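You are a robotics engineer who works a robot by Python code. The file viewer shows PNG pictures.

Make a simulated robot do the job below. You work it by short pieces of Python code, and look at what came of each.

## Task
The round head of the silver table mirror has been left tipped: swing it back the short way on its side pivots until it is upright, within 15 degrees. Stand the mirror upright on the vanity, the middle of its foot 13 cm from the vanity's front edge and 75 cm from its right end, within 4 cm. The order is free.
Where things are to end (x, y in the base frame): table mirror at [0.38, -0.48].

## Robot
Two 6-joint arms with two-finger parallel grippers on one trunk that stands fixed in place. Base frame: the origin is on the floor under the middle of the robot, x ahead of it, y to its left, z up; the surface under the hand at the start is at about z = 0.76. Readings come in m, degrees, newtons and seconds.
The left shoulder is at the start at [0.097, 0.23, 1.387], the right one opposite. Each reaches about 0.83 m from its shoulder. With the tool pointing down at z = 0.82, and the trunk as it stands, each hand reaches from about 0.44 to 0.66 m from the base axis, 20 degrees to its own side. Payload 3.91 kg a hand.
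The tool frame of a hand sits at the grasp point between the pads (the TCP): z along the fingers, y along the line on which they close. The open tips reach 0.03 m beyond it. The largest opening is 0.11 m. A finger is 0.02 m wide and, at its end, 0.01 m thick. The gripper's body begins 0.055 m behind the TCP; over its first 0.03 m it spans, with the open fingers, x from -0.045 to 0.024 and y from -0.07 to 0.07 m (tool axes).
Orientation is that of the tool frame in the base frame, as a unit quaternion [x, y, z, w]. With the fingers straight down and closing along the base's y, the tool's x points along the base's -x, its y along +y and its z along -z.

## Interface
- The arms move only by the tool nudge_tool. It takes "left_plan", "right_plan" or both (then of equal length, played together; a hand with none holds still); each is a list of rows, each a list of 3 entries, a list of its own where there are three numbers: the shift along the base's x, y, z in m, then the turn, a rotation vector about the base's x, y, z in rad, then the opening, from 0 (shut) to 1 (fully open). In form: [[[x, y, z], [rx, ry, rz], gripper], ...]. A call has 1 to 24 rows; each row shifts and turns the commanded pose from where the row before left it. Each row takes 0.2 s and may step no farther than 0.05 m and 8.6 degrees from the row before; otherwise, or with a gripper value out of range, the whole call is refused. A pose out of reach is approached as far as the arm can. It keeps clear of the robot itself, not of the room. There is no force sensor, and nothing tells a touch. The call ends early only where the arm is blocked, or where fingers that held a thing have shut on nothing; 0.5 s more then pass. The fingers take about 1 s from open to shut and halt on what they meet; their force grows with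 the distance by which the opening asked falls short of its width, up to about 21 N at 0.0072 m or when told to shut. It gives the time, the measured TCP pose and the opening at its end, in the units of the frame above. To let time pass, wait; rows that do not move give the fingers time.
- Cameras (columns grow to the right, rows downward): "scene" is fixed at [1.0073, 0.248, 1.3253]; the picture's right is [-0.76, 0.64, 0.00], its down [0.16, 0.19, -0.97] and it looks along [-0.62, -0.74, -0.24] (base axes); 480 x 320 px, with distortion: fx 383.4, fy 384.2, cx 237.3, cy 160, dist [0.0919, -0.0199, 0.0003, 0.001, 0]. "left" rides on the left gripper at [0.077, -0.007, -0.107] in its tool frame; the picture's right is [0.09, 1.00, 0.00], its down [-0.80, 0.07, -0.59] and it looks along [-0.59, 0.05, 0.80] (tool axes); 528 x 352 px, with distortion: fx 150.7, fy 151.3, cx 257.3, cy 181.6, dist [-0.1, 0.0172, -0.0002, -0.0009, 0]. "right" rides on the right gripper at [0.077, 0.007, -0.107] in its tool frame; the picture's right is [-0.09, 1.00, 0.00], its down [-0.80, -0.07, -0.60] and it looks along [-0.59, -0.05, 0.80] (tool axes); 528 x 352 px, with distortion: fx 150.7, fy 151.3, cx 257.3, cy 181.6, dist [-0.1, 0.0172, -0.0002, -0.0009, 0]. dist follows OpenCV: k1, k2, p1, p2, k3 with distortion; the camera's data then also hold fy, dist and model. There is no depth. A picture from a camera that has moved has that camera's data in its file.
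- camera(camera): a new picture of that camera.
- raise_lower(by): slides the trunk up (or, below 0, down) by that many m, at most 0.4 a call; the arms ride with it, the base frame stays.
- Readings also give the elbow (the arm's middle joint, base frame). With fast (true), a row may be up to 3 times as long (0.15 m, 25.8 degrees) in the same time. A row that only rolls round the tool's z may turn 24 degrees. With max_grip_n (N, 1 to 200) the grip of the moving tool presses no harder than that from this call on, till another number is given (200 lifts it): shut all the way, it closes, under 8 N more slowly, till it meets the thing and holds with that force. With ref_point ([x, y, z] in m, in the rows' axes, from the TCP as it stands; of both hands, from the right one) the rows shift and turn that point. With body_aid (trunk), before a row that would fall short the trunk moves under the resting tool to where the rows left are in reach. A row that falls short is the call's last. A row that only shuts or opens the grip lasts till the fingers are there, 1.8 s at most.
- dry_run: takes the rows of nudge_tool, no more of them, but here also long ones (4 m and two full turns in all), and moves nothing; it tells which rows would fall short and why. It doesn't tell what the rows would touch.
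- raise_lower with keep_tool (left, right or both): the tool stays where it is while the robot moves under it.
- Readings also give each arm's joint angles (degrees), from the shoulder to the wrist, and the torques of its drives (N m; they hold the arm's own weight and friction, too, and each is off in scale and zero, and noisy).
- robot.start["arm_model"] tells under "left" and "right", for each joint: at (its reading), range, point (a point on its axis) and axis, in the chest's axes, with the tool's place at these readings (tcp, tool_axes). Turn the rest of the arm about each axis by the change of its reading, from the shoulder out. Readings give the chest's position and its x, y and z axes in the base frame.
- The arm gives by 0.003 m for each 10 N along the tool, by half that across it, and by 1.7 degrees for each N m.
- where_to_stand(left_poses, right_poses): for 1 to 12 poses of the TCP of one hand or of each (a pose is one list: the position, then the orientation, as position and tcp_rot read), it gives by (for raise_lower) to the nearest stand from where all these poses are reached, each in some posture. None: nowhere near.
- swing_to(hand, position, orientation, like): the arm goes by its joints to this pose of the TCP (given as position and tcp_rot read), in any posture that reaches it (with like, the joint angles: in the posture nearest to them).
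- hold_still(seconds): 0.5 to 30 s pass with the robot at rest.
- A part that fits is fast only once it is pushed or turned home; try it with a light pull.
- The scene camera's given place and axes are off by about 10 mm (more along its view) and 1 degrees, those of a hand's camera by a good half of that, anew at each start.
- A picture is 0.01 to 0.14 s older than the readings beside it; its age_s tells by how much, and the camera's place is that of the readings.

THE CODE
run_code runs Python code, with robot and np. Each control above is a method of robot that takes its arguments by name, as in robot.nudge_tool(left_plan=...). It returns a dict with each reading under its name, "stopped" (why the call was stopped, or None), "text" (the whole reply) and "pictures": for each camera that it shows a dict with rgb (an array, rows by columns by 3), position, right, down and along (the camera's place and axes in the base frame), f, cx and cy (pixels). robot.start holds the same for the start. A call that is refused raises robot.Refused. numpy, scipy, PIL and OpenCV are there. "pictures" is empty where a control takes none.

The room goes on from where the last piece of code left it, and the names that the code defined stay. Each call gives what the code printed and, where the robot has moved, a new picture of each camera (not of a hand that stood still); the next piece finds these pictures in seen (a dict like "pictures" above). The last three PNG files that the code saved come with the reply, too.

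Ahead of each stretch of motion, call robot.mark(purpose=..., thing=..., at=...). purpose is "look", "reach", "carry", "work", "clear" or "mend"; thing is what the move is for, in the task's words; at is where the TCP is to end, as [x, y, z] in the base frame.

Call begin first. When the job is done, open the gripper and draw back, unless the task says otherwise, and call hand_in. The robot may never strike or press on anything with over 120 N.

Request:
begin()

```text
The code runs in /workdir/runs/start0.
clock: 0.0
left_position: [0.62, -0.1079, 1.3551]
left_tcp_rot: [0.0, 1.0, 0.002, -0.002]
left_opening: 0.1101
left_joint angles: [103.1, -12.5, 0.0, 23.0, 21.0, -116.5, 37.4]
left_joint torques: [19.33, 8.9, -0.48, 4.02, 0.22, 0.14, -0.04]
left_elbow: [0.3961, 0.0572, 1.4342]
right_position: [0.2667, -0.7904, 1.4071]
right_tcp_rot: [0.001, 1.0, 0.001, 0.0]
right_opening: 0.1098
right_joint angles: [-14.6, 117.2, 0.0, 31.7, 117.4, -104.5, -54.9]
right_joint torques: [3.0, 18.55, 1.16, -3.27, -0.32, 0.03, -0.03]
right_elbow: [0.1148, -0.5483, 1.5193]
trunk travel left (down, up): [-0.861, 0.079]
chest position: [0.0049, -0.0051, 1.3666]
chest axes: [[1.0, 0.0002, -0.0037], [-0.0002, 1.0, 0.0037], [0.0037, -0.0037, 1.0]]
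at 0 s; pictures: scene, right, left
```

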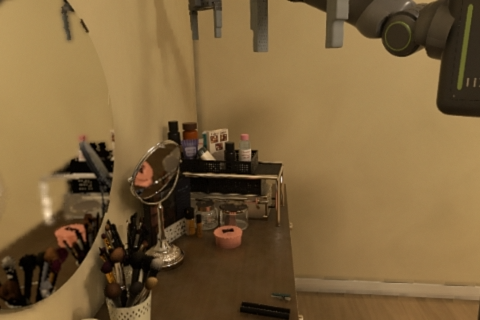

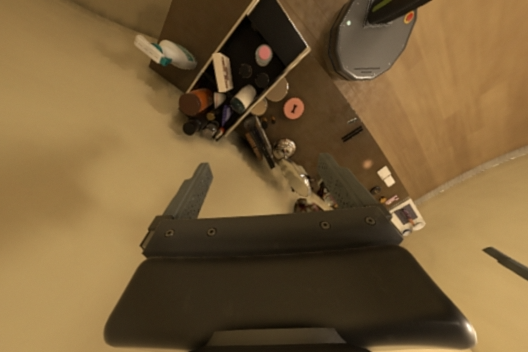

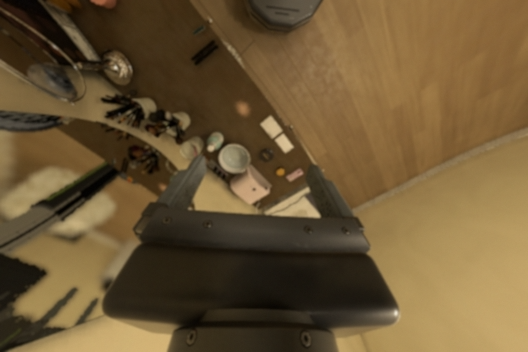

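```python
import numpy as np, cv2
from PIL import Image
S=robot.start
print(S.keys())
for k,v in S['pictures'].items():
    print(k,{a:(b if a!='rgb' else b.shape) for a,b in v.items()})
print(S['arm_model'])
def up(img,box,s,name):
    x0,y0,x1,y1=box
    im=cv2.resize(img[y0:y1,x0:x1],None,fx=s,fy=s,interpolation=cv2.INTER_CUBIC)
    Image.fromarray(im).save(name)
P=S['pictures']
up(P['scene']['rgb'],(0,0,480,320),3,'s.png')
up(P['scene']['rgb'],(110,120,250,290),7,'s2.png')
up(P['right']['rgb'],(130,0,430,240),4,'r.png')
```

```text
dict_keys(['stopped', 'text', 'clock', 'left_position', 'left_tcp_rot', 'left_opening', 'left_joint angles', 'left_joint torques', 'left_elbow', 'right_position', 'right_tcp_rot', 'right_opening', 'right_joint angles', 'right_joint torques', 'right_elbow', 'trunk travel left (down, up)', 'chest position', 'chest axes', 'pictures', 'arm_model'])
scene {'position': array([1.0073, 0.248 , 1.3253]), 'right': array([-0.7647,  0.6443,  0.    ]), 'down': array([ 0.1578,  0.1872, -0.9696]), 'along': array([-0.6247, -0.7415, -0.2448]), 'f': 383.4, 'cx': 237.3, 'cy': 160.0, 'fy': 384.2, 'dist': array([ 0.0919, -0.0199,  0.0003,  0.001 ,  0.    ]), 'model': 'radial', 'age_s': 0.071, 'rgb': (320, 480, 3)}
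right {'position': array([ 0.1895, -0.7843,  1.5142]), 'right': array([8.740e-02, 9.962e-01, 8.000e-04]), 'down': array([ 0.8027, -0.0708,  0.5921]), 'along': array([ 0.5899, -0.0511, -0.8058]), 'f': 150.7, 'cx': 257.3, 'cy': 181.6, 'fy': 151.3, 'dist': array([-0.1   ,  0.0172, -0.0002, -0.0009,  0.    ]), 'model': 'radial', 'age_s': 0.039, 'rgb': (352, 528, 3)}
left {'position': array([ 0.5412, -0.1147,  1.4626]), 'right': array([-0.0889,  0.996 ,  0.0021]), 'down': array([0.8027, 0.0704, 0.5922]), 'along': array([ 0.5897,  0.0543, -0.8058]), 'f': 150.7, 'cx': 257.3, 'cy': 181.6, 'fy': 151.3, 'dist': array([-0.1   ,  0.0172, -0.0002, -0.0009,  0.    ]), 'model': 'radial', 'age_s': 0.029, 'rgb': (352, 528, 3)}
{'left': {'at': [103.13, -12.47, 0.0, 22.99, 21.0, -116.5, 37.37], 'range': [[-66.0, 170.0], [-23.0, 147.0], [0.0, 0.0], [2.0, 144.0], [-164.0, 164.0], [-115.0, 115.0], [-172.0, 172.0]], 'point': [[0.0749, 0.17, -0.0002], [0.0917, 0.2348, 0.0203], [0.183, 0.1838, 0.0297], [0.3912, 0.0598, 0.0706], [0.4682, 0.0102, 0.0958], [0.6082, -0.0964, 0.1848], [0.6084, -0.0967, 0.1298]], 'axis': [[0.0009, -0.9698, -0.2438], [-0.2306, -0.2375, 0.9436], [0.0, 0.0, 0.0], [-0.4378, -0.8407, -0.3186], [-0.7099, 0.5407, -0.4513], [-0.6064, -0.7952, 0.0013], [-0.0038, 0.0045, 1.0]], 'slides': [False, False, False, False, False, False, False], 'tcp': [0.6089, -0.0973, -0.0052], 'tool_axes': [[-1.0, -0.0006, -0.0038], [-0.0006, 1.0, -0.0045], [0.0038, -0.0045, -1.0]]}, 'right': {'at': [-14.59, 117.17, 0.0, 31.68, 117.37, -104.54, -54.89], 'range': [[-66.0, 170.0], [-23.0, 147.0], [0.0, 0.0], [2.0, 144.0], [-164.0, 164.0], [-115.0, 115.0], [-172.0, 172.0]], 'point': [[0.0749, -0.16, 0.0011], [0.0706, -0.2298, 0.0018], [0.0763, -0.3233, 0.0494], [0.1089, -0.5425, 0.1556], [0.1445, -0.6241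, 0.1885], [0.254, -0.78, 0.2397], [0.2543, -0.7803, 0.1847]], 'axis': [[-0.0009, -0.968, 0.251], [-0.9686, 0.0632, 0.2403], [0.0, 0.0, 0.0], [0.2425, 0.4519, 0.8585], [0.555, -0.7904, 0.2594], [-0.8181, -0.575, -0.0017], [0.0063, -0.0061, -1.0]], 'slides': [False, False, False, False, False, False, False], 'tcp': [0.2552, -0.7812, 0.0497], 'tool_axes': [[-1.0, 0.0002, -0.0063], [0.0002, 1.0, -0.0061], [0.0063, -0.0061, -1.0]]}}
at 0 s; pictures: s.png, s2.png, r.png
```

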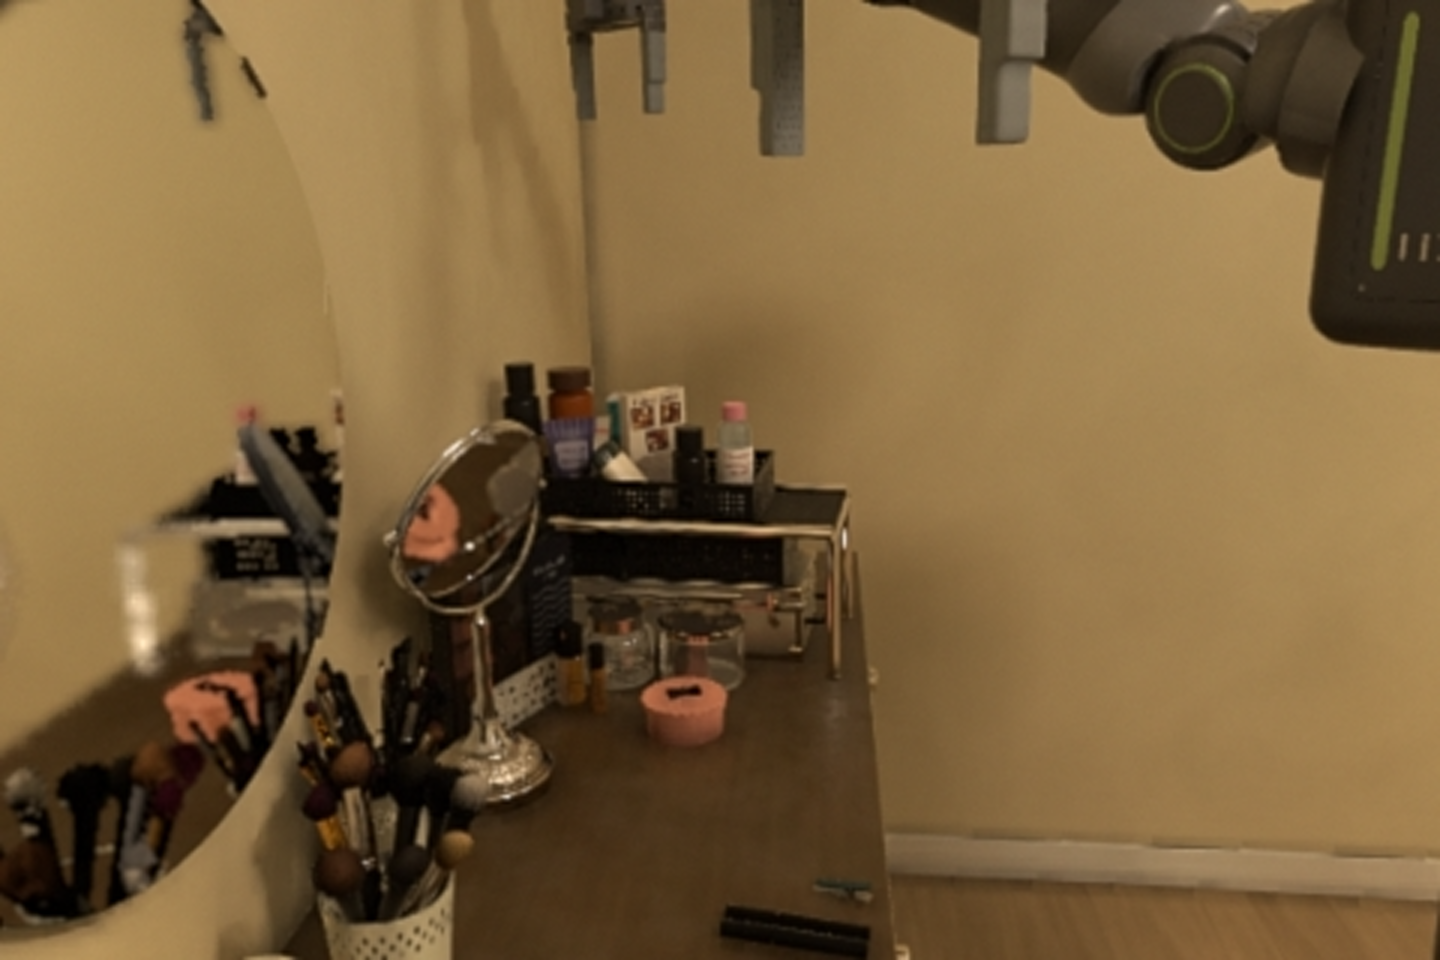

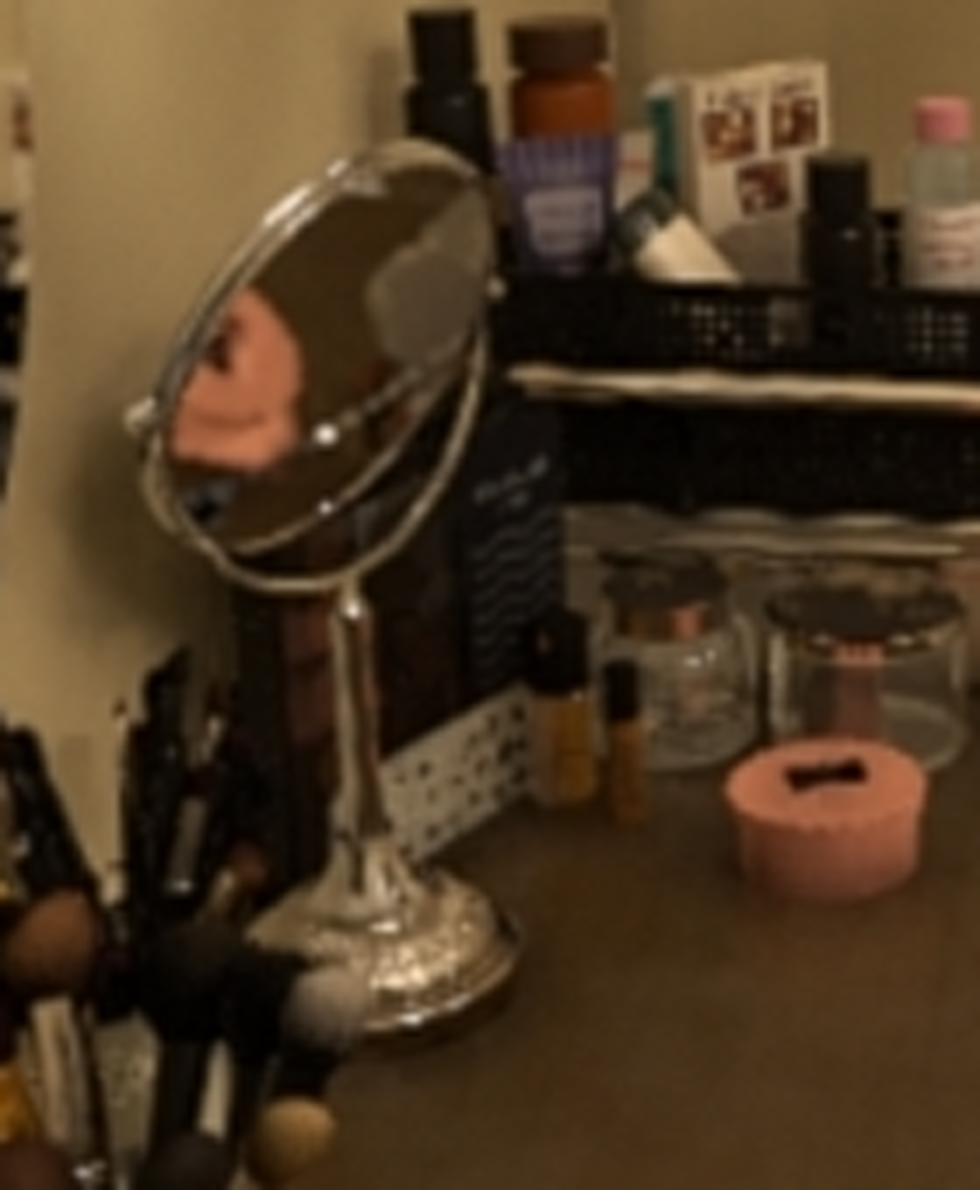

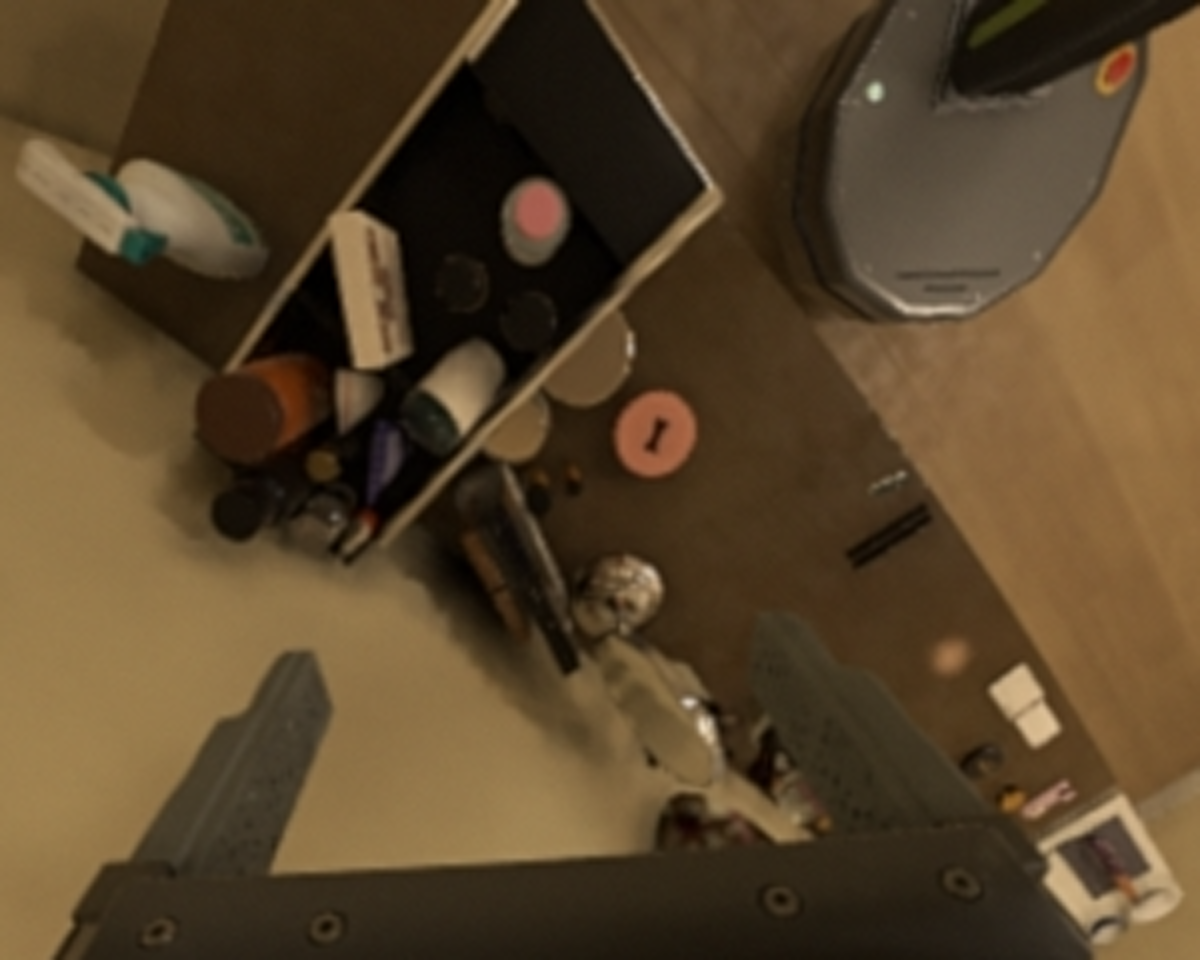

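```python
def ray(c,u,v):
    K=np.array([[c['f'],0,c['cx']],[0,c['fy'],c['cy']],[0,0,1]])
    p=cv2.undistortPointsIter(np.array([[[u,v]]],float),K,np.array(c['dist'],float),None,None,(3,100,1e-9))[0,0]
    d=p[0]*np.array(c['right'])+p[1]*np.array(c['down'])+np.array(c['along'])
    return np.array(c['position']),d/np.linalg.norm(d)
def onz(c,u,v,z):
    o,d=ray(c,u,v); return o+d*(z-o[2])/d[2]
def proj(c,X):
    X=np.atleast_2d(X)-np.array(c['position'])
    R=np.array([c['right'],c['down'],c['along']])
    Y=X@R.T
    K=np.array([[c['f'],0,c['cx']],[0,c['fy'],c['cy']],[0,0,1]])
    return cv2.projectPoints(Y.reshape(-1,1,3),np.zeros(3),np.zeros(3),K,np.array(c['dist'],float))[0][:,0]
def tri(obs):
    A=np.zeros((3,3));b=np.zeros(3);rs=[]
    for c,u,v in obs:
        o,d=ray(c,u,v);M=np.eye(3)-np.outer(d,d);A+=M;b+=M@o;rs.append((o,M))
    X=np.linalg.solve(A,b)
    return X,[round(float(np.linalg.norm(M@(X-o))),4) for o,M in rs]
def upg(img,box,s,name,step=10,pts=None,gain=1.0,lines=None):
    x0,y0,x1,y1=box
    im=cv2.resize(img[y0:y1,x0:x1],None,fx=s,fy=s,interpolation=cv2.INTER_CUBIC)
    im=(255*(im/255.)**(1/gain)).astype(np.uint8).copy()
    if step:
        for x in range((x0//step+1)*step,x1,step):
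            X=int((x-x0+.5)*s);cv2.line(im,(X,0),(X,10),(0,255,255),1);cv2.putText(im,str(x),(X-12,22),0,.4,(0,255,255),1)
        for y in range((y0//step+1)*step,y1,step):
            Y=int((y-y0+.5)*s);cv2.line(im,(0,Y),(10,Y),(0,255,255),1);cv2.putText(im,str(y),(12,Y+4),0,.4,(0,255,255),1)
    if pts is not None:
        for p in pts: cv2.circle(im,(int((p[0]-x0+.5)*s),int((p[1]-y0+.5)*s)),2,(0,255,0),-1)
    if lines is not None:
        for L,col in lines:
            q=((np.array(L)-[x0,y0]+.5)*s).astype(np.int32);cv2.polylines(im,[q],False,col,1,cv2.LINE_AA)
    Image.fromarray(im).save(name)
upg(P['left']['rgb'],(0,0,200,140),7,'l.png',gain=1.4)
upg(P['right']['rgb'],(240,110,350,220),10,'r.png',gain=1.4)
upg(P['left']['rgb'],(100,0,380,230),5,'l2.png',gain=1.4)
```

```text
at 0 s; pictures: l.png, r.png, l2.png
```

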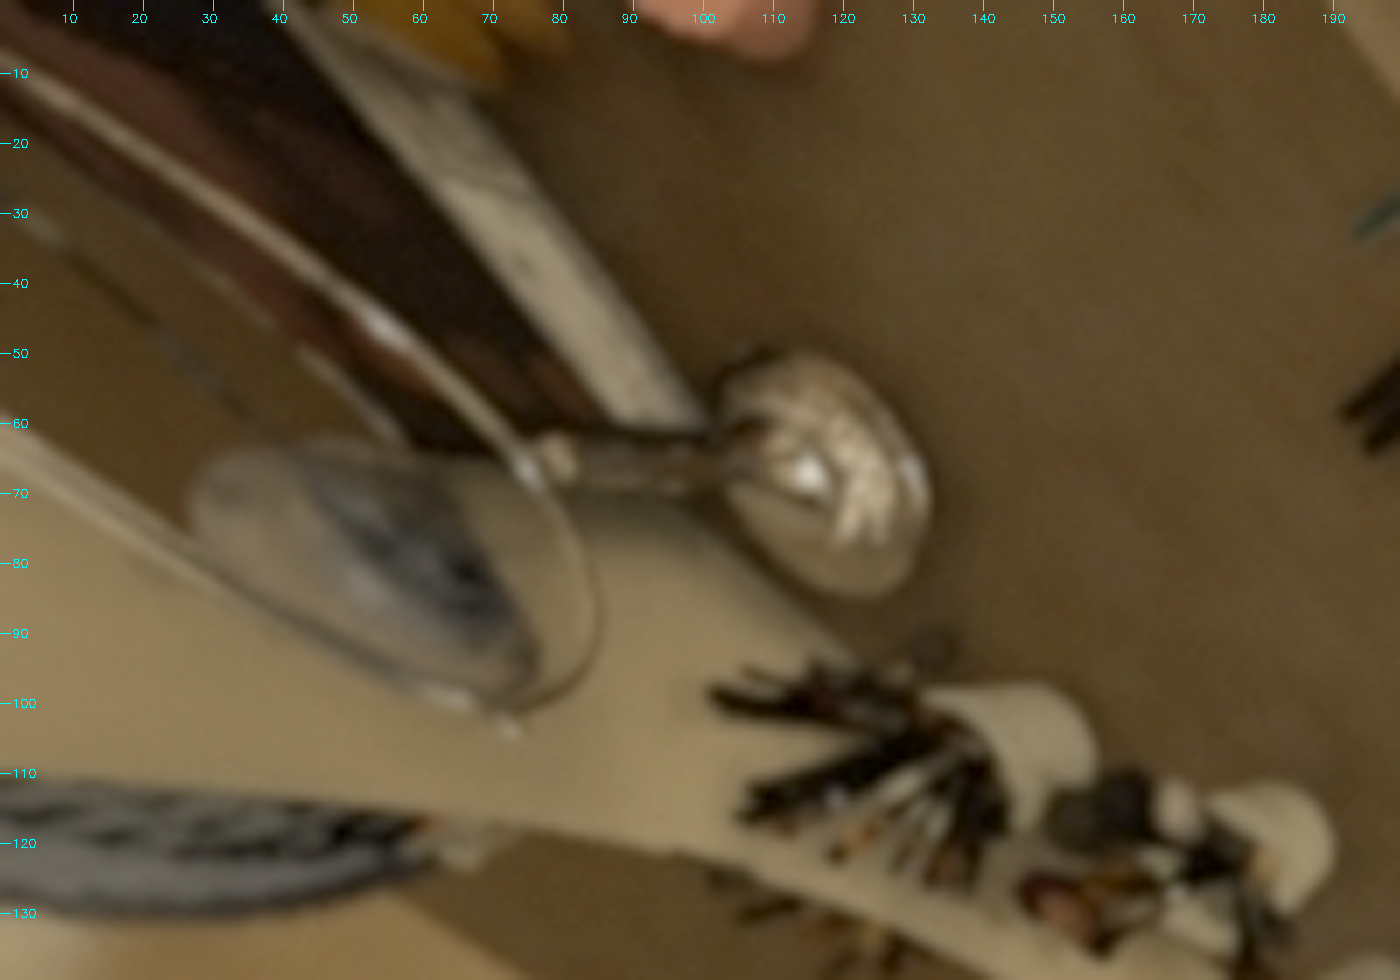

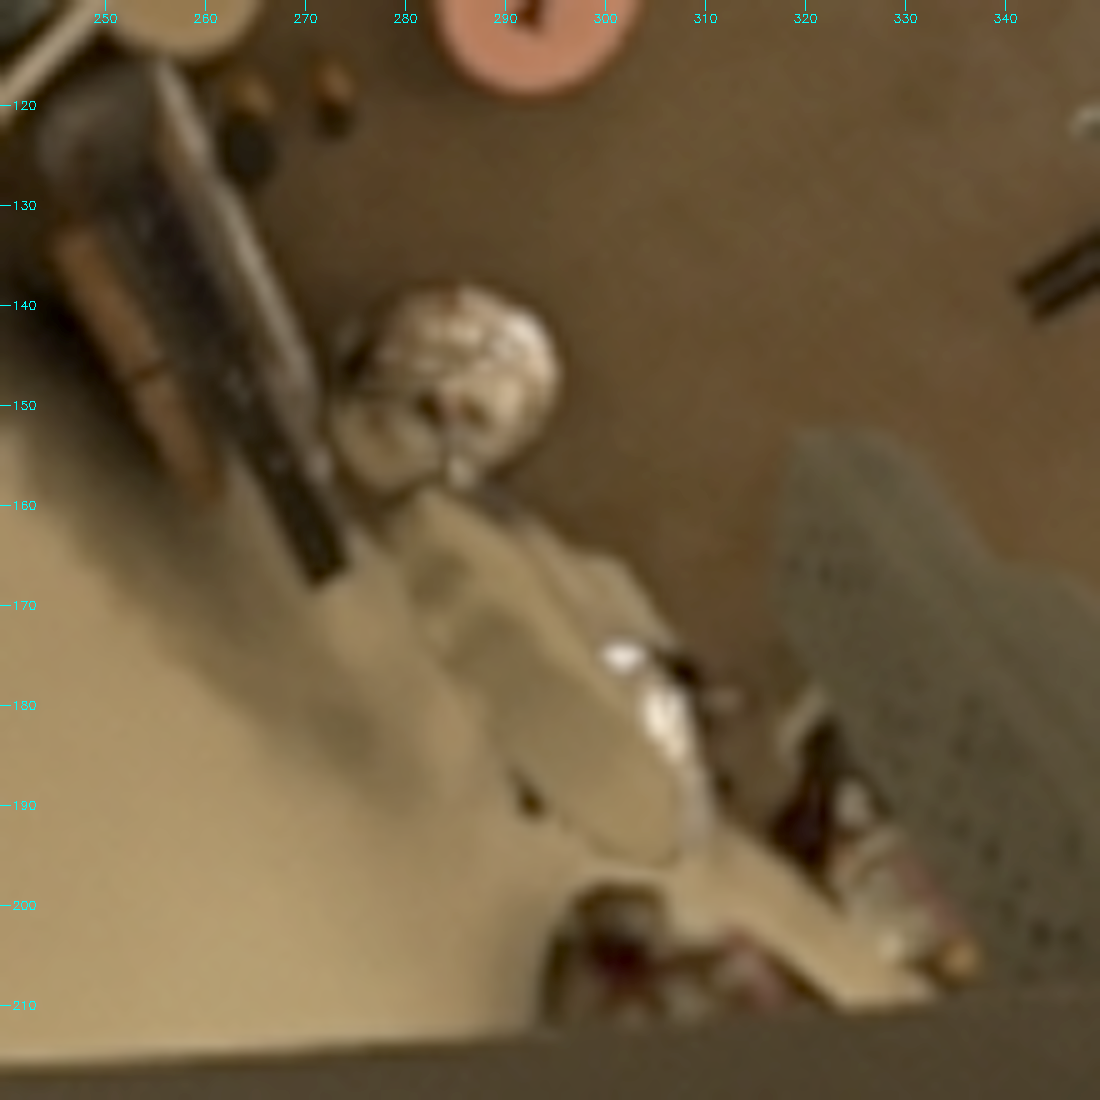

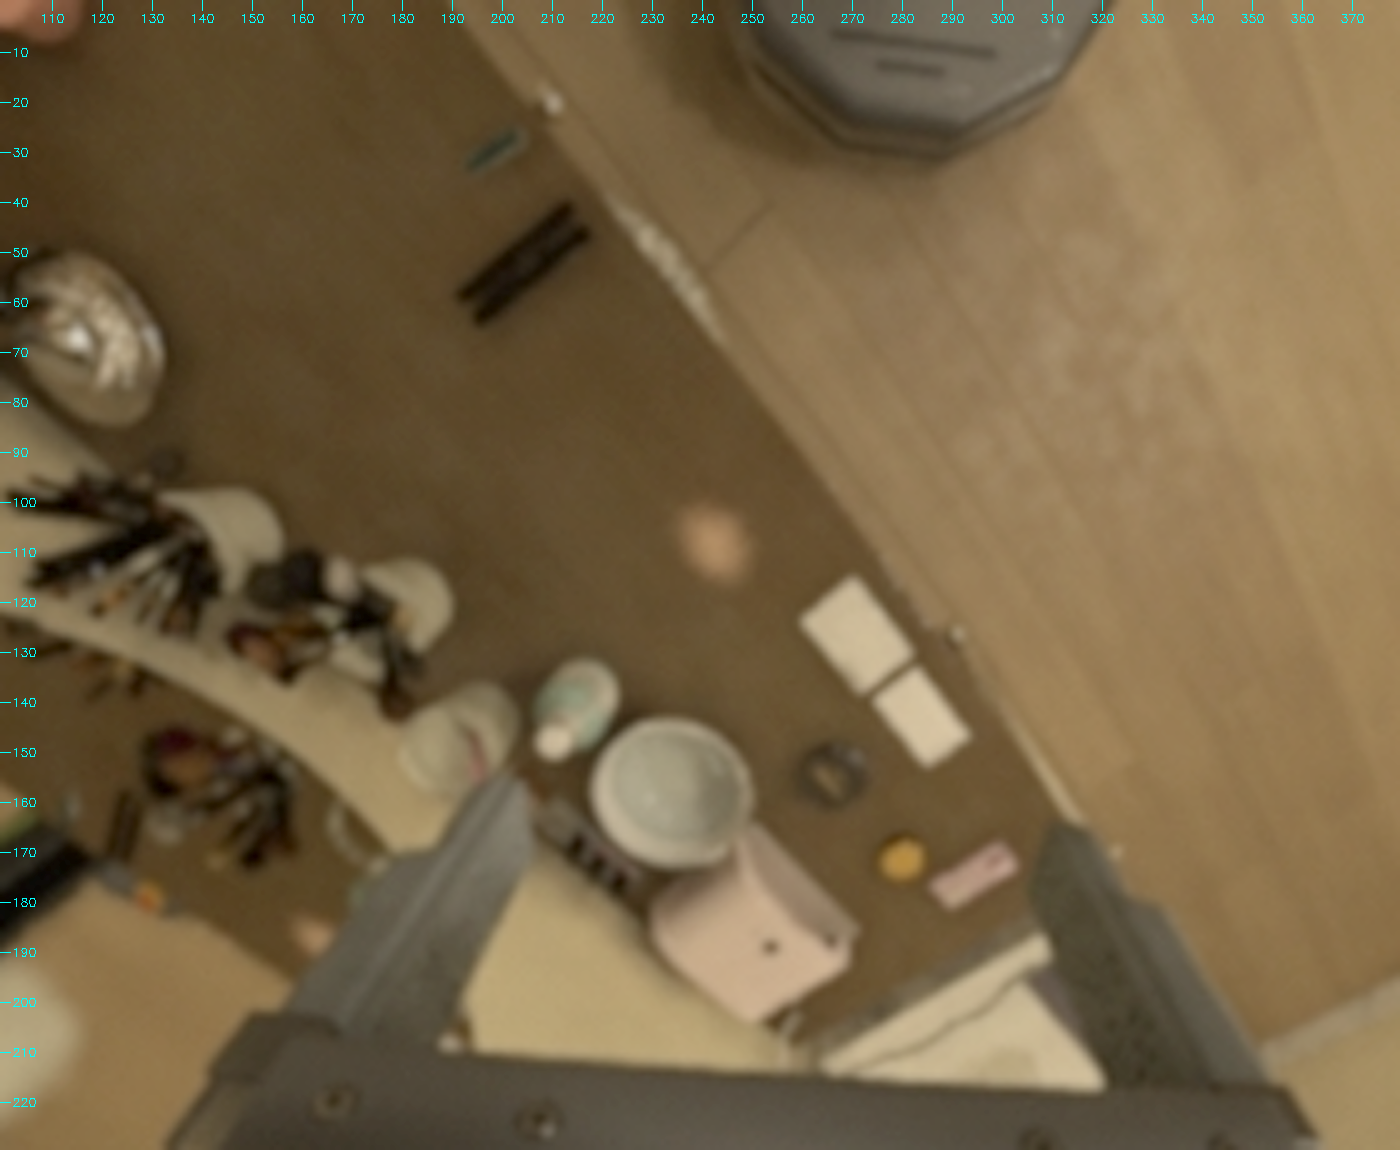

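```python
sc,lc,rc=P['scene'],P['left'],P['right']
print('foot',tri([(sc,164,255),(lc,117.5,67.5),(rc,284,148)]))
print('foot lr',tri([(lc,117.5,67.5),(rc,284,148)]))
print('stemtop',tri([(sc,159.5,203.5),(lc,75,67)]))
print('pivot near',tri([(sc,129.5,179),(lc,72.5,103.5)]))
print('pink',tri([(sc,227.5,230),(rc,293.5,108.3)]))
print('pinkcap',tri([(sc,244.3,135),(rc,264,51.5)]))
print('rack corner',tri([(sc,278,176),(rc,308.5,49.5)]))
print('black stick end',tri([(sc,240.5,306),(rc,342.5,139.5),(lc,193,61.5)]))
print('black stick end2',tri([(sc,289,313),(rc,361.5,128.5),(lc,216,43.5)]))
for z in [.76]:
  print('front edge r',[onz(rc,u,v,z).round(3) for u,v in [(130+790/4,300/4),(130+940/4,510/4),(130+1110/4,770/4)]])
  print('front edge l',[onz(lc,u,v,z).round(3) for u,v in [(192,2),(245,70),(280,119)]])
  print('back r',[onz(rc,u,v,z).round(3) for u,v in [(130+78/4,265/4),(130+220/4,370/4),(130+165/4,0)]])
  print('back l',[onz(lc,u,v,z).round(3) for u,v in [(100,74),(122,94),(210,172),(230,187)]])
  print('cups l',[onz(lc,u,v,z).round(3) for u,v in [(148,106),(182,120)]])
for c in (sc,lc,rc): print(proj(c,[.38,-.48,.76]))
```

```text
foot (array([ 0.52513467, -0.66689307,  0.78232971]), [0.0111, 0.013, 0.0066])
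foot lr (array([ 0.53362521, -0.67197871,  0.7657136 ]), [0.0045, 0.0045])
stemtop (array([ 0.54035297, -0.63937458,  0.96062079]), [0.0057, 0.0057])
pivot near (array([ 0.62556469, -0.61458018,  1.04840494]), [0.0005, 0.0005])
pink (array([ 0.31660435, -0.63264444,  0.81647538]), [0.0083, 0.0083])
pinkcap (array([ 0.13563088, -0.75939208,  1.07884067]), [0.0072, 0.0072])
rack corner (array([ 0.11984575, -0.61579889,  0.95544506]), [0.0144, 0.0144])
black stick end (array([ 0.50049532, -0.3573194 ,  0.77443956]), [0.0101, 0.0045, 0.0091])
black stick end2 (array([ 0.44161755, -0.26656583,  0.77840284]), [0.0147, 0.0079, 0.0085])
front edge r [array([ 0.204, -0.482,  0.76 ]), array([ 0.445, -0.245,  0.76 ]), array([0.937, 0.258, 0.76 ])]
front edge l [array([ 0.339, -0.348,  0.76 ]), array([ 0.525, -0.162,  0.76 ]), array([0.699, 0.004, 0.76 ])]
back r [array([ 0.097, -1.236,  0.76 ]), array([ 0.218, -1.113,  0.76 ]), array([-0.081, -1.067,  0.76 ])]
back l [array([ 0.562, -0.766,  0.76 ]), array([ 0.635, -0.698,  0.76 ]), array([ 1.013, -0.336,  0.76 ]), array([ 1.109, -0.226,  0.76 ])]
cups l [array([ 0.682, -0.591,  0.76 ]), array([ 0.737, -0.443,  0.76 ])]
[[241.17735734 273.22318082]]
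[[155.61406125  15.87935592]]
[[322.89921754 116.49778001]]
at 0 s; pictures: none, as the robot has not moved
```

```python
ims=[robot.camera(camera='scene')['pictures']['scene']['rgb'].astype(float) for i in range(6)]
scav=np.mean(ims,0).astype(np.uint8)
upg(scav,(120,130,195,215),14,'s2.png',gain=1.4,step=5)
upg(scav,(130,195,200,275),14,'s3.png',gain=1.4,step=5)
upg(scav,(170,0,360,70),7,'s4.png',gain=1.4,step=10)
for z in [1.02,1.04,1.06]:
    a,b=onz(sc,129.5,179,z),onz(sc,180.2,160.6,z);print(z,a,b,(a+b)/2,np.linalg.norm(a-b),np.degrees(np.arctan2(*(a-b)[1::-1])))
```

```text
1.02 [ 0.58619486 -0.70453437  1.02      ] [ 0.37421912 -0.78949527  1.02      ] [ 0.48020699 -0.74701482  1.02      ] 0.22836828028472558 21.84115162758577
1.04 [ 0.61378118 -0.64213448  1.04      ] [ 0.41569183 -0.72152965  1.04      ] [ 0.5147365  -0.68183206  1.04      ] 0.21340802608985307 21.841151627585674
1.06 [ 0.6413675  -0.57973458  1.06      ] [ 0.45716453 -0.65356402  1.06      ] [ 0.54926602 -0.6166493   1.06      ] 0.19844777189498075 21.84115162758571
at 0 s; pictures: s2.png, s3.png, s4.png
```

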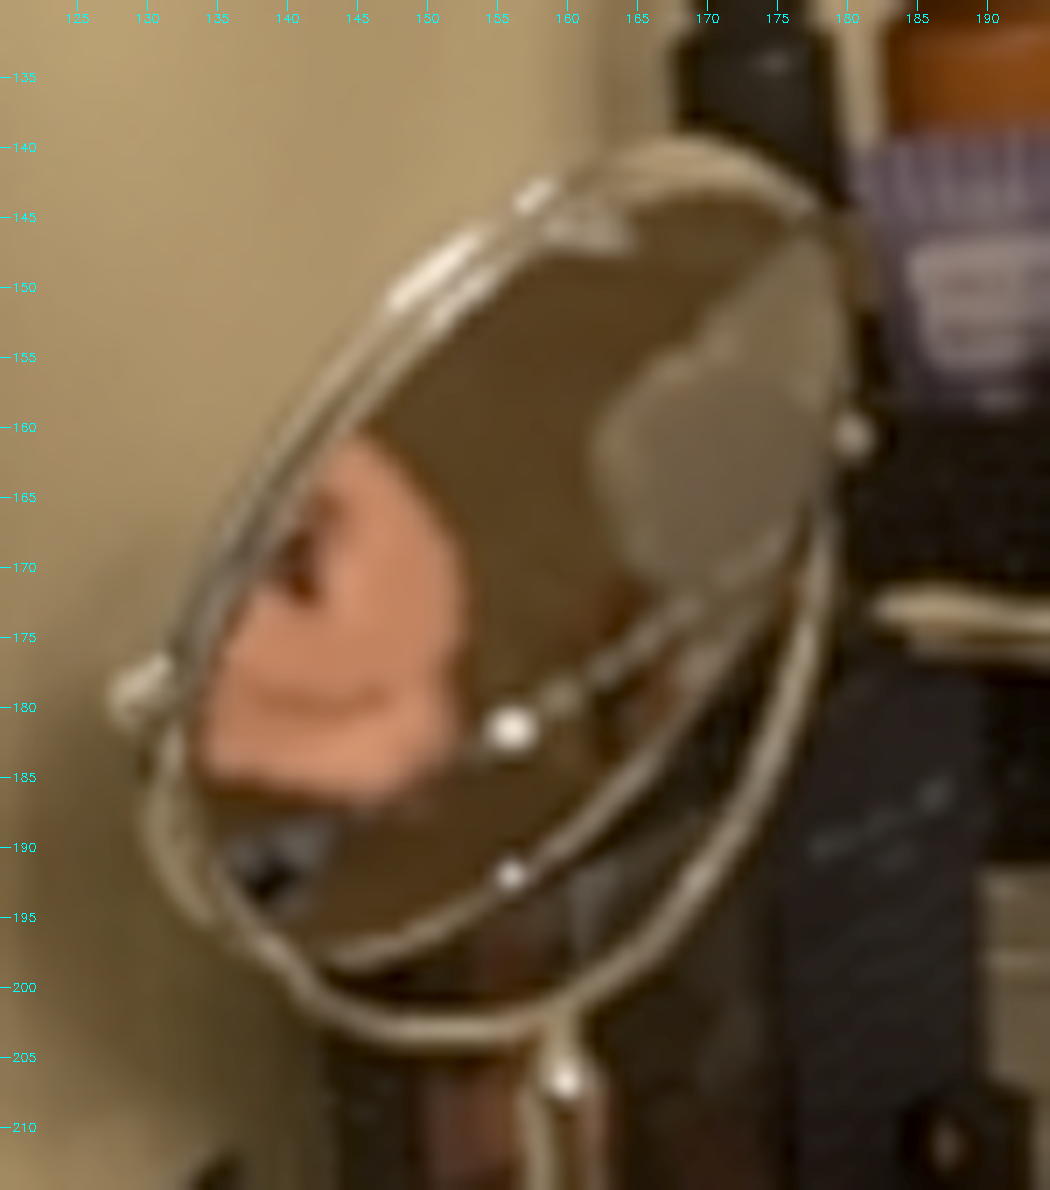

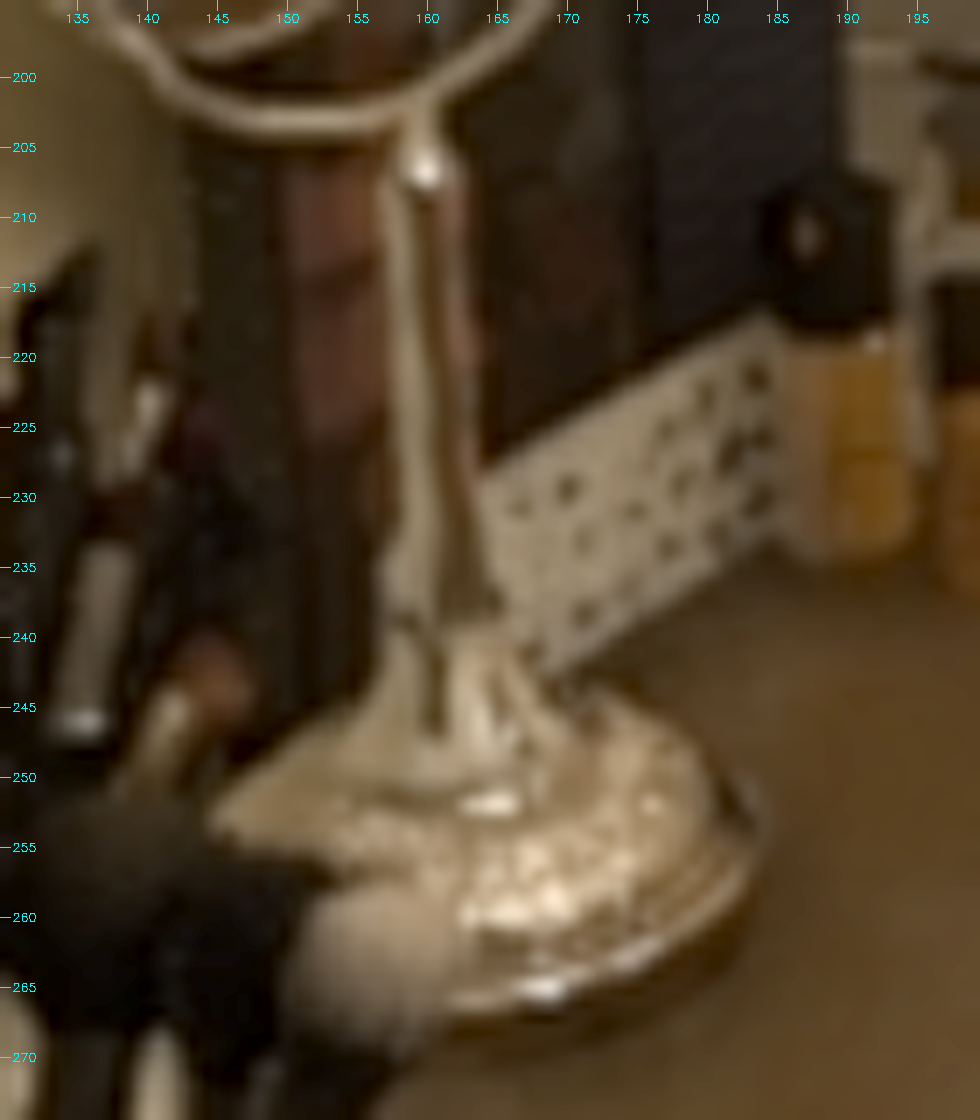

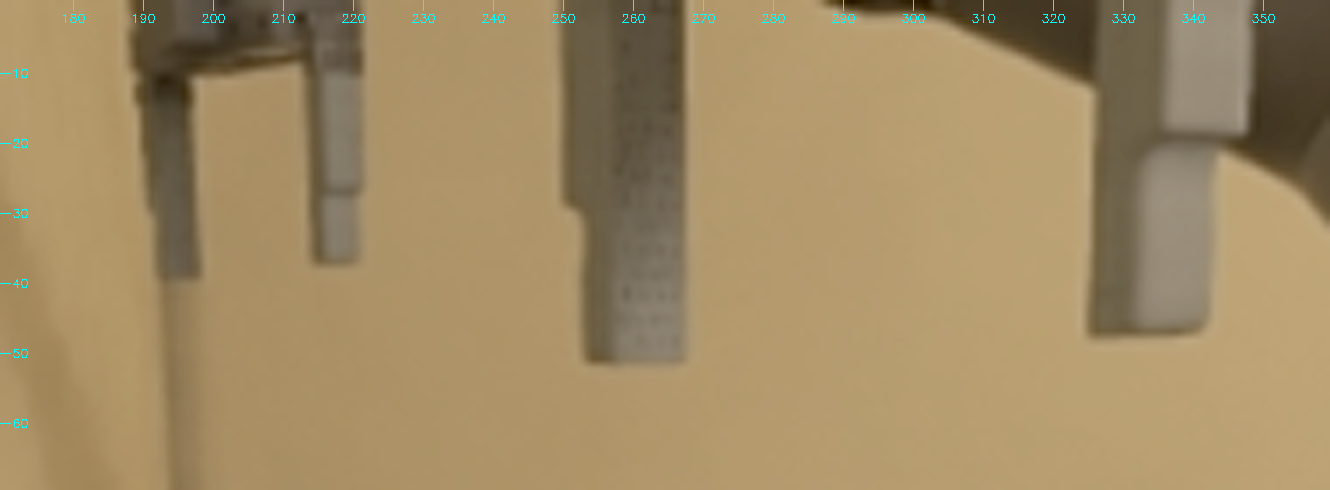

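```python
from scipy.spatial.transform import Rotation as Rot
from scipy.optimize import least_squares
def corr(c,p):
    # p: rot (cam axes), trans (cam axes)
    R=np.array([c['right'],c['down'],c['along']]).T
    R2=R@Rot.from_rotvec(p[:3]).as_matrix()
    d=dict(c);d['right'],d['down'],d['along']=R2.T;d['position']=np.array(c['position'])+R@p[3:6];return d
Z=np.array([0,0,1.])
def circ(C,a,b,r,t0=0,t1=2*np.pi,n=240):
    t=np.linspace(t0,t1,n)[:,None];return C+r*(np.cos(t)*a+np.sin(t)*b)
def cdist(c,curve,pts):
    q=proj(c,curve);out=[]
    A=q[:-1];D=q[1:]-A;L=(D**2).sum(1)+1e-12
    for p in np.array(pts,float):
        t=np.clip(((p-A)*D).sum(1)/L,0,1);e=p-(A+t[:,None]*D);d=np.linalg.norm(e,axis=1);i=d.argmin()
        out.append(d[i]*np.sign(D[i,0]*e[i,1]-D[i,1]*e[i,0]))
    return np.array(out)
def mirror(m):
    x,y,zp,yaw,tilt,rh,ry,rk,rf,zf=m
    a=np.array([np.cos(yaw),np.sin(yaw),0]);f=np.array([-np.sin(yaw),np.cos(yaw),0])
    upv=np.cos(tilt)*Z+np.sin(tilt)*f;nn=np.cos(tilt)*f-np.sin(tilt)*Z
    C=np.array([x,y,zp])
    return dict(C=C,a=a,f=f,up=upv,n=nn,front=circ(C+.006*nn,a,upv,rh),back=circ(C-.006*nn,a,upv,rh),yoke=circ(C,a,-Z,ry,0,np.pi),k1=C+rk*a,k2=C-rk*a,st=C-ry*Z,foot=circ(np.array([x,y,zf]),a,f,rf),fc=np.array([x,y,zf]))
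def z2(p,box,s): return [(box[0]+u/s-.5,box[1]+v/s-.5) for u,v in p]
sc_front=z2([(700,188),(790,205),(835,280),(838,380),(790,560),(700,700),(600,810),(512,875),(420,935),(340,962),(240,915),(195,780),(205,680),(270,540),(350,420),(440,315),(540,230),(620,198)],(120,130),14)
sc_yoke=z2([(160,810),(190,890),(270,950),(340,1010),(450,1032),(560,1010),(640,955),(700,880),(760,790),(800,670),(822,560)],(120,130),14)
sc_foot=z2([(765,820),(745,890),(630,970),(545,1000),(470,1010)],(130,195),14)
l_yoke=z2([(30,92),(200,205),(380,325),(470,410),(527,470),(575,540),(598,620),(570,685)],(0,0),7)
l_front=z2([(210,275),(320,365),(400,440),(490,545),(537,650),(500,705),(380,675),(200,565),(20,440)],(0,0),7)
l_foot=z2([(790,350),(860,380),(915,445),(932,510),(910,575),(860,597),(790,570),(730,505),(718,400)],(0,0),7)
r_foot=z2([(450,285),(530,315),(560,370),(530,440),(380,488),(332,420),(360,335)],(240,110),10)
r_back=z2([(425,490),(500,550),(580,660),(660,770),(680,840),(640,865),(560,820),(510,770),(440,660),(400,570)],(240,110),10)
tips=[(np.array(S['left_position'])+[0,-.06,-.03],(260,51.3)),(np.array(S['left_position'])+[0,.06,-.03],(333.5,47.2)),(np.array(S['right_position'])+[0,-.06,-.03],(195,39.3)),(np.array(S['right_position'])+[0,.06,-.03],(217.5,37.2))]
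for X,p in tips: print(proj(sc,X),p)
ties=[[('s',227.5,230),('r',293.5,108.3)],[('s',244.3,134.5),('r',264,51.5)],[('s',240.5,306),('r',342.5,139.5),('l',193,61.5)],[('s',289,313),('r',361.5,128.5),('l',216,43.5)],[('r',130+950/4-.5,655/4-.5),('l',242,108)],[('r',130+1025/4-.5,663/4-.5),('l',270.3,114.5)],[('r',130+1035/4-.5,748/4-.5),('l',285,153)],[('r',130+1010/4-.5,798/4-.5),('l',280,171.5)],[('s',281,296),('r',351.5,120),('l',199,29.5)]]
def res(p):
    cs={'s':corr(sc,p[10:16]),'l':corr(lc,p[16:22]),'r':corr(rc,p[22:28])};s,l,r=cs['s'],cs['l'],cs['r']
    M=mirror(p[:10]);o=[]
    o+=[cdist(s,M['front'],sc_front),cdist(s,M['yoke'],sc_yoke),cdist(s,M['foot'],sc_foot),cdist(l,M['yoke'],l_yoke),cdist(l,M['front'],l_front)*.5,cdist(l,M['foot'],l_foot),cdist(r,M['foot'],r_foot),cdist(r,M['back'],r_back)*.5]
    o+=[proj(s,M['k1'])[0]-[129.3,179],proj(s,M['k2'])[0]-[180.3,160.7],proj(l,M['k1'])[0]-[72.5,103.5],proj(s,M['st'])[0]-[159.5,201.5],(proj(l,M['st'])[0]-[74.5,66])*.5]
    for X,q in tips:o.append((proj(s,X)[0]-q)*.7)
    for T in ties:
        X,_=tri([(cs[k],u,v) for k,u,v in T])
        for k,u,v in T:o.append((proj(cs[k],X)[0]-[u,v])*.7)
    o+=[p[10:13]/.017,p[13:16]/.012,p[16:19]/.01,p[19:22]/.006,p[22:25]/.01,p[25:28]/.006]
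    return np.concatenate(o)
p0=np.r_[.533,-.66,1.045,np.radians(22),.5,.088,.098,.105,.06,.77,np.zeros(18)]
F=least_squares(res,p0,loss='soft_l1',x_scale=.01);p=F.x
np.set_printoptions(precision=4,suppress=True,linewidth=150)
print(p[:10],np.degrees(p[3:5]));print(p[10:].reshape(3,6));print(np.std(F.fun),np.sqrt(np.diag(np.linalg.inv(F.jac.T@F.jac)))[:10])
M=mirror(p[:10]);pA=p.copy()
def ov(c,M): return [(proj(c,M[k]),col) for k,col in [('front',(0,255,0)),('back',(255,0,0)),('yoke',(0,200,255)),('foot',(255,0,255))]]+[(proj(c,np.linspace(M['st'],M['fc'],10)),(255,255,0))]
s,l,r=corr(sc,p[10:16]),corr(lc,p[16:22]),corr(rc,p[22:28])
for T in ties: print(tri([({'s':s,'l':l,'r':r}[k],u,v) for k,u,v in T]))
upg(scav,(110,120,250,290),6,'s2.png',gain=1.4,lines=ov(s,M))
upg(lc['rgb'],(0,0,200,140),5,'l.png',gain=1.4,lines=ov(l,M))
upg(rc['rgb'],(240,110,350,220),8,'r.png',gain=1.4,lines=ov(r,M))
```

```text
[[257.08919937  62.55614318]] (260, 51.3)
[[325.9620773   62.12638901]] (333.5, 47.2)
[[194.10856879  45.79567541]] (195, 39.3)
[[216.27847247  44.61800485]] (217.5, 37.2)
[ 0.5337 -0.6742  1.0329  0.334   0.4118  0.0854  0.0927  0.0969  0.06    0.7748] [19.134  23.5939]
[[-0.0112 -0.0101  0.0224 -0.002   0.0047  0.0148]
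 [-0.0017 -0.0093  0.0049  0.0021 -0.0012 -0.0031]
 [-0.0024 -0.0026  0.0007  0.0005 -0.0006  0.001 ]]
0.43488631908995345 [0.0046 0.0068 0.0045 0.0157 0.016  0.0016 0.0016 0.0027 0.0013 0.0075]
(array([ 0.3276, -0.6361,  0.8021]), [0.0002, 0.0002])
(array([ 0.1407, -0.7636,  1.0599]), [0.0003, 0.0003])
(array([ 0.5056, -0.3623,  0.7666]), [0.0021, 0.0022, 0.001])
(array([ 0.4468, -0.2711,  0.7698]), [0.0014, 0.0023, 0.0013])
(array([ 0.6642, -0.1701,  0.7655]), [0.0013, 0.0013])
(array([ 0.6805, -0.0462,  0.7743]), [0.0003, 0.0003])
(array([0.8581, 0.0518, 0.7701]), [0.0011, 0.0011])
(array([0.9623, 0.0422, 0.7813]), [0.0012, 0.0012])
(array([ 0.4058, -0.3323,  0.7615]), [0.0001, 0.0, 0.0001])
at 0 s; pictures: s2.png, l.png, r.png
```

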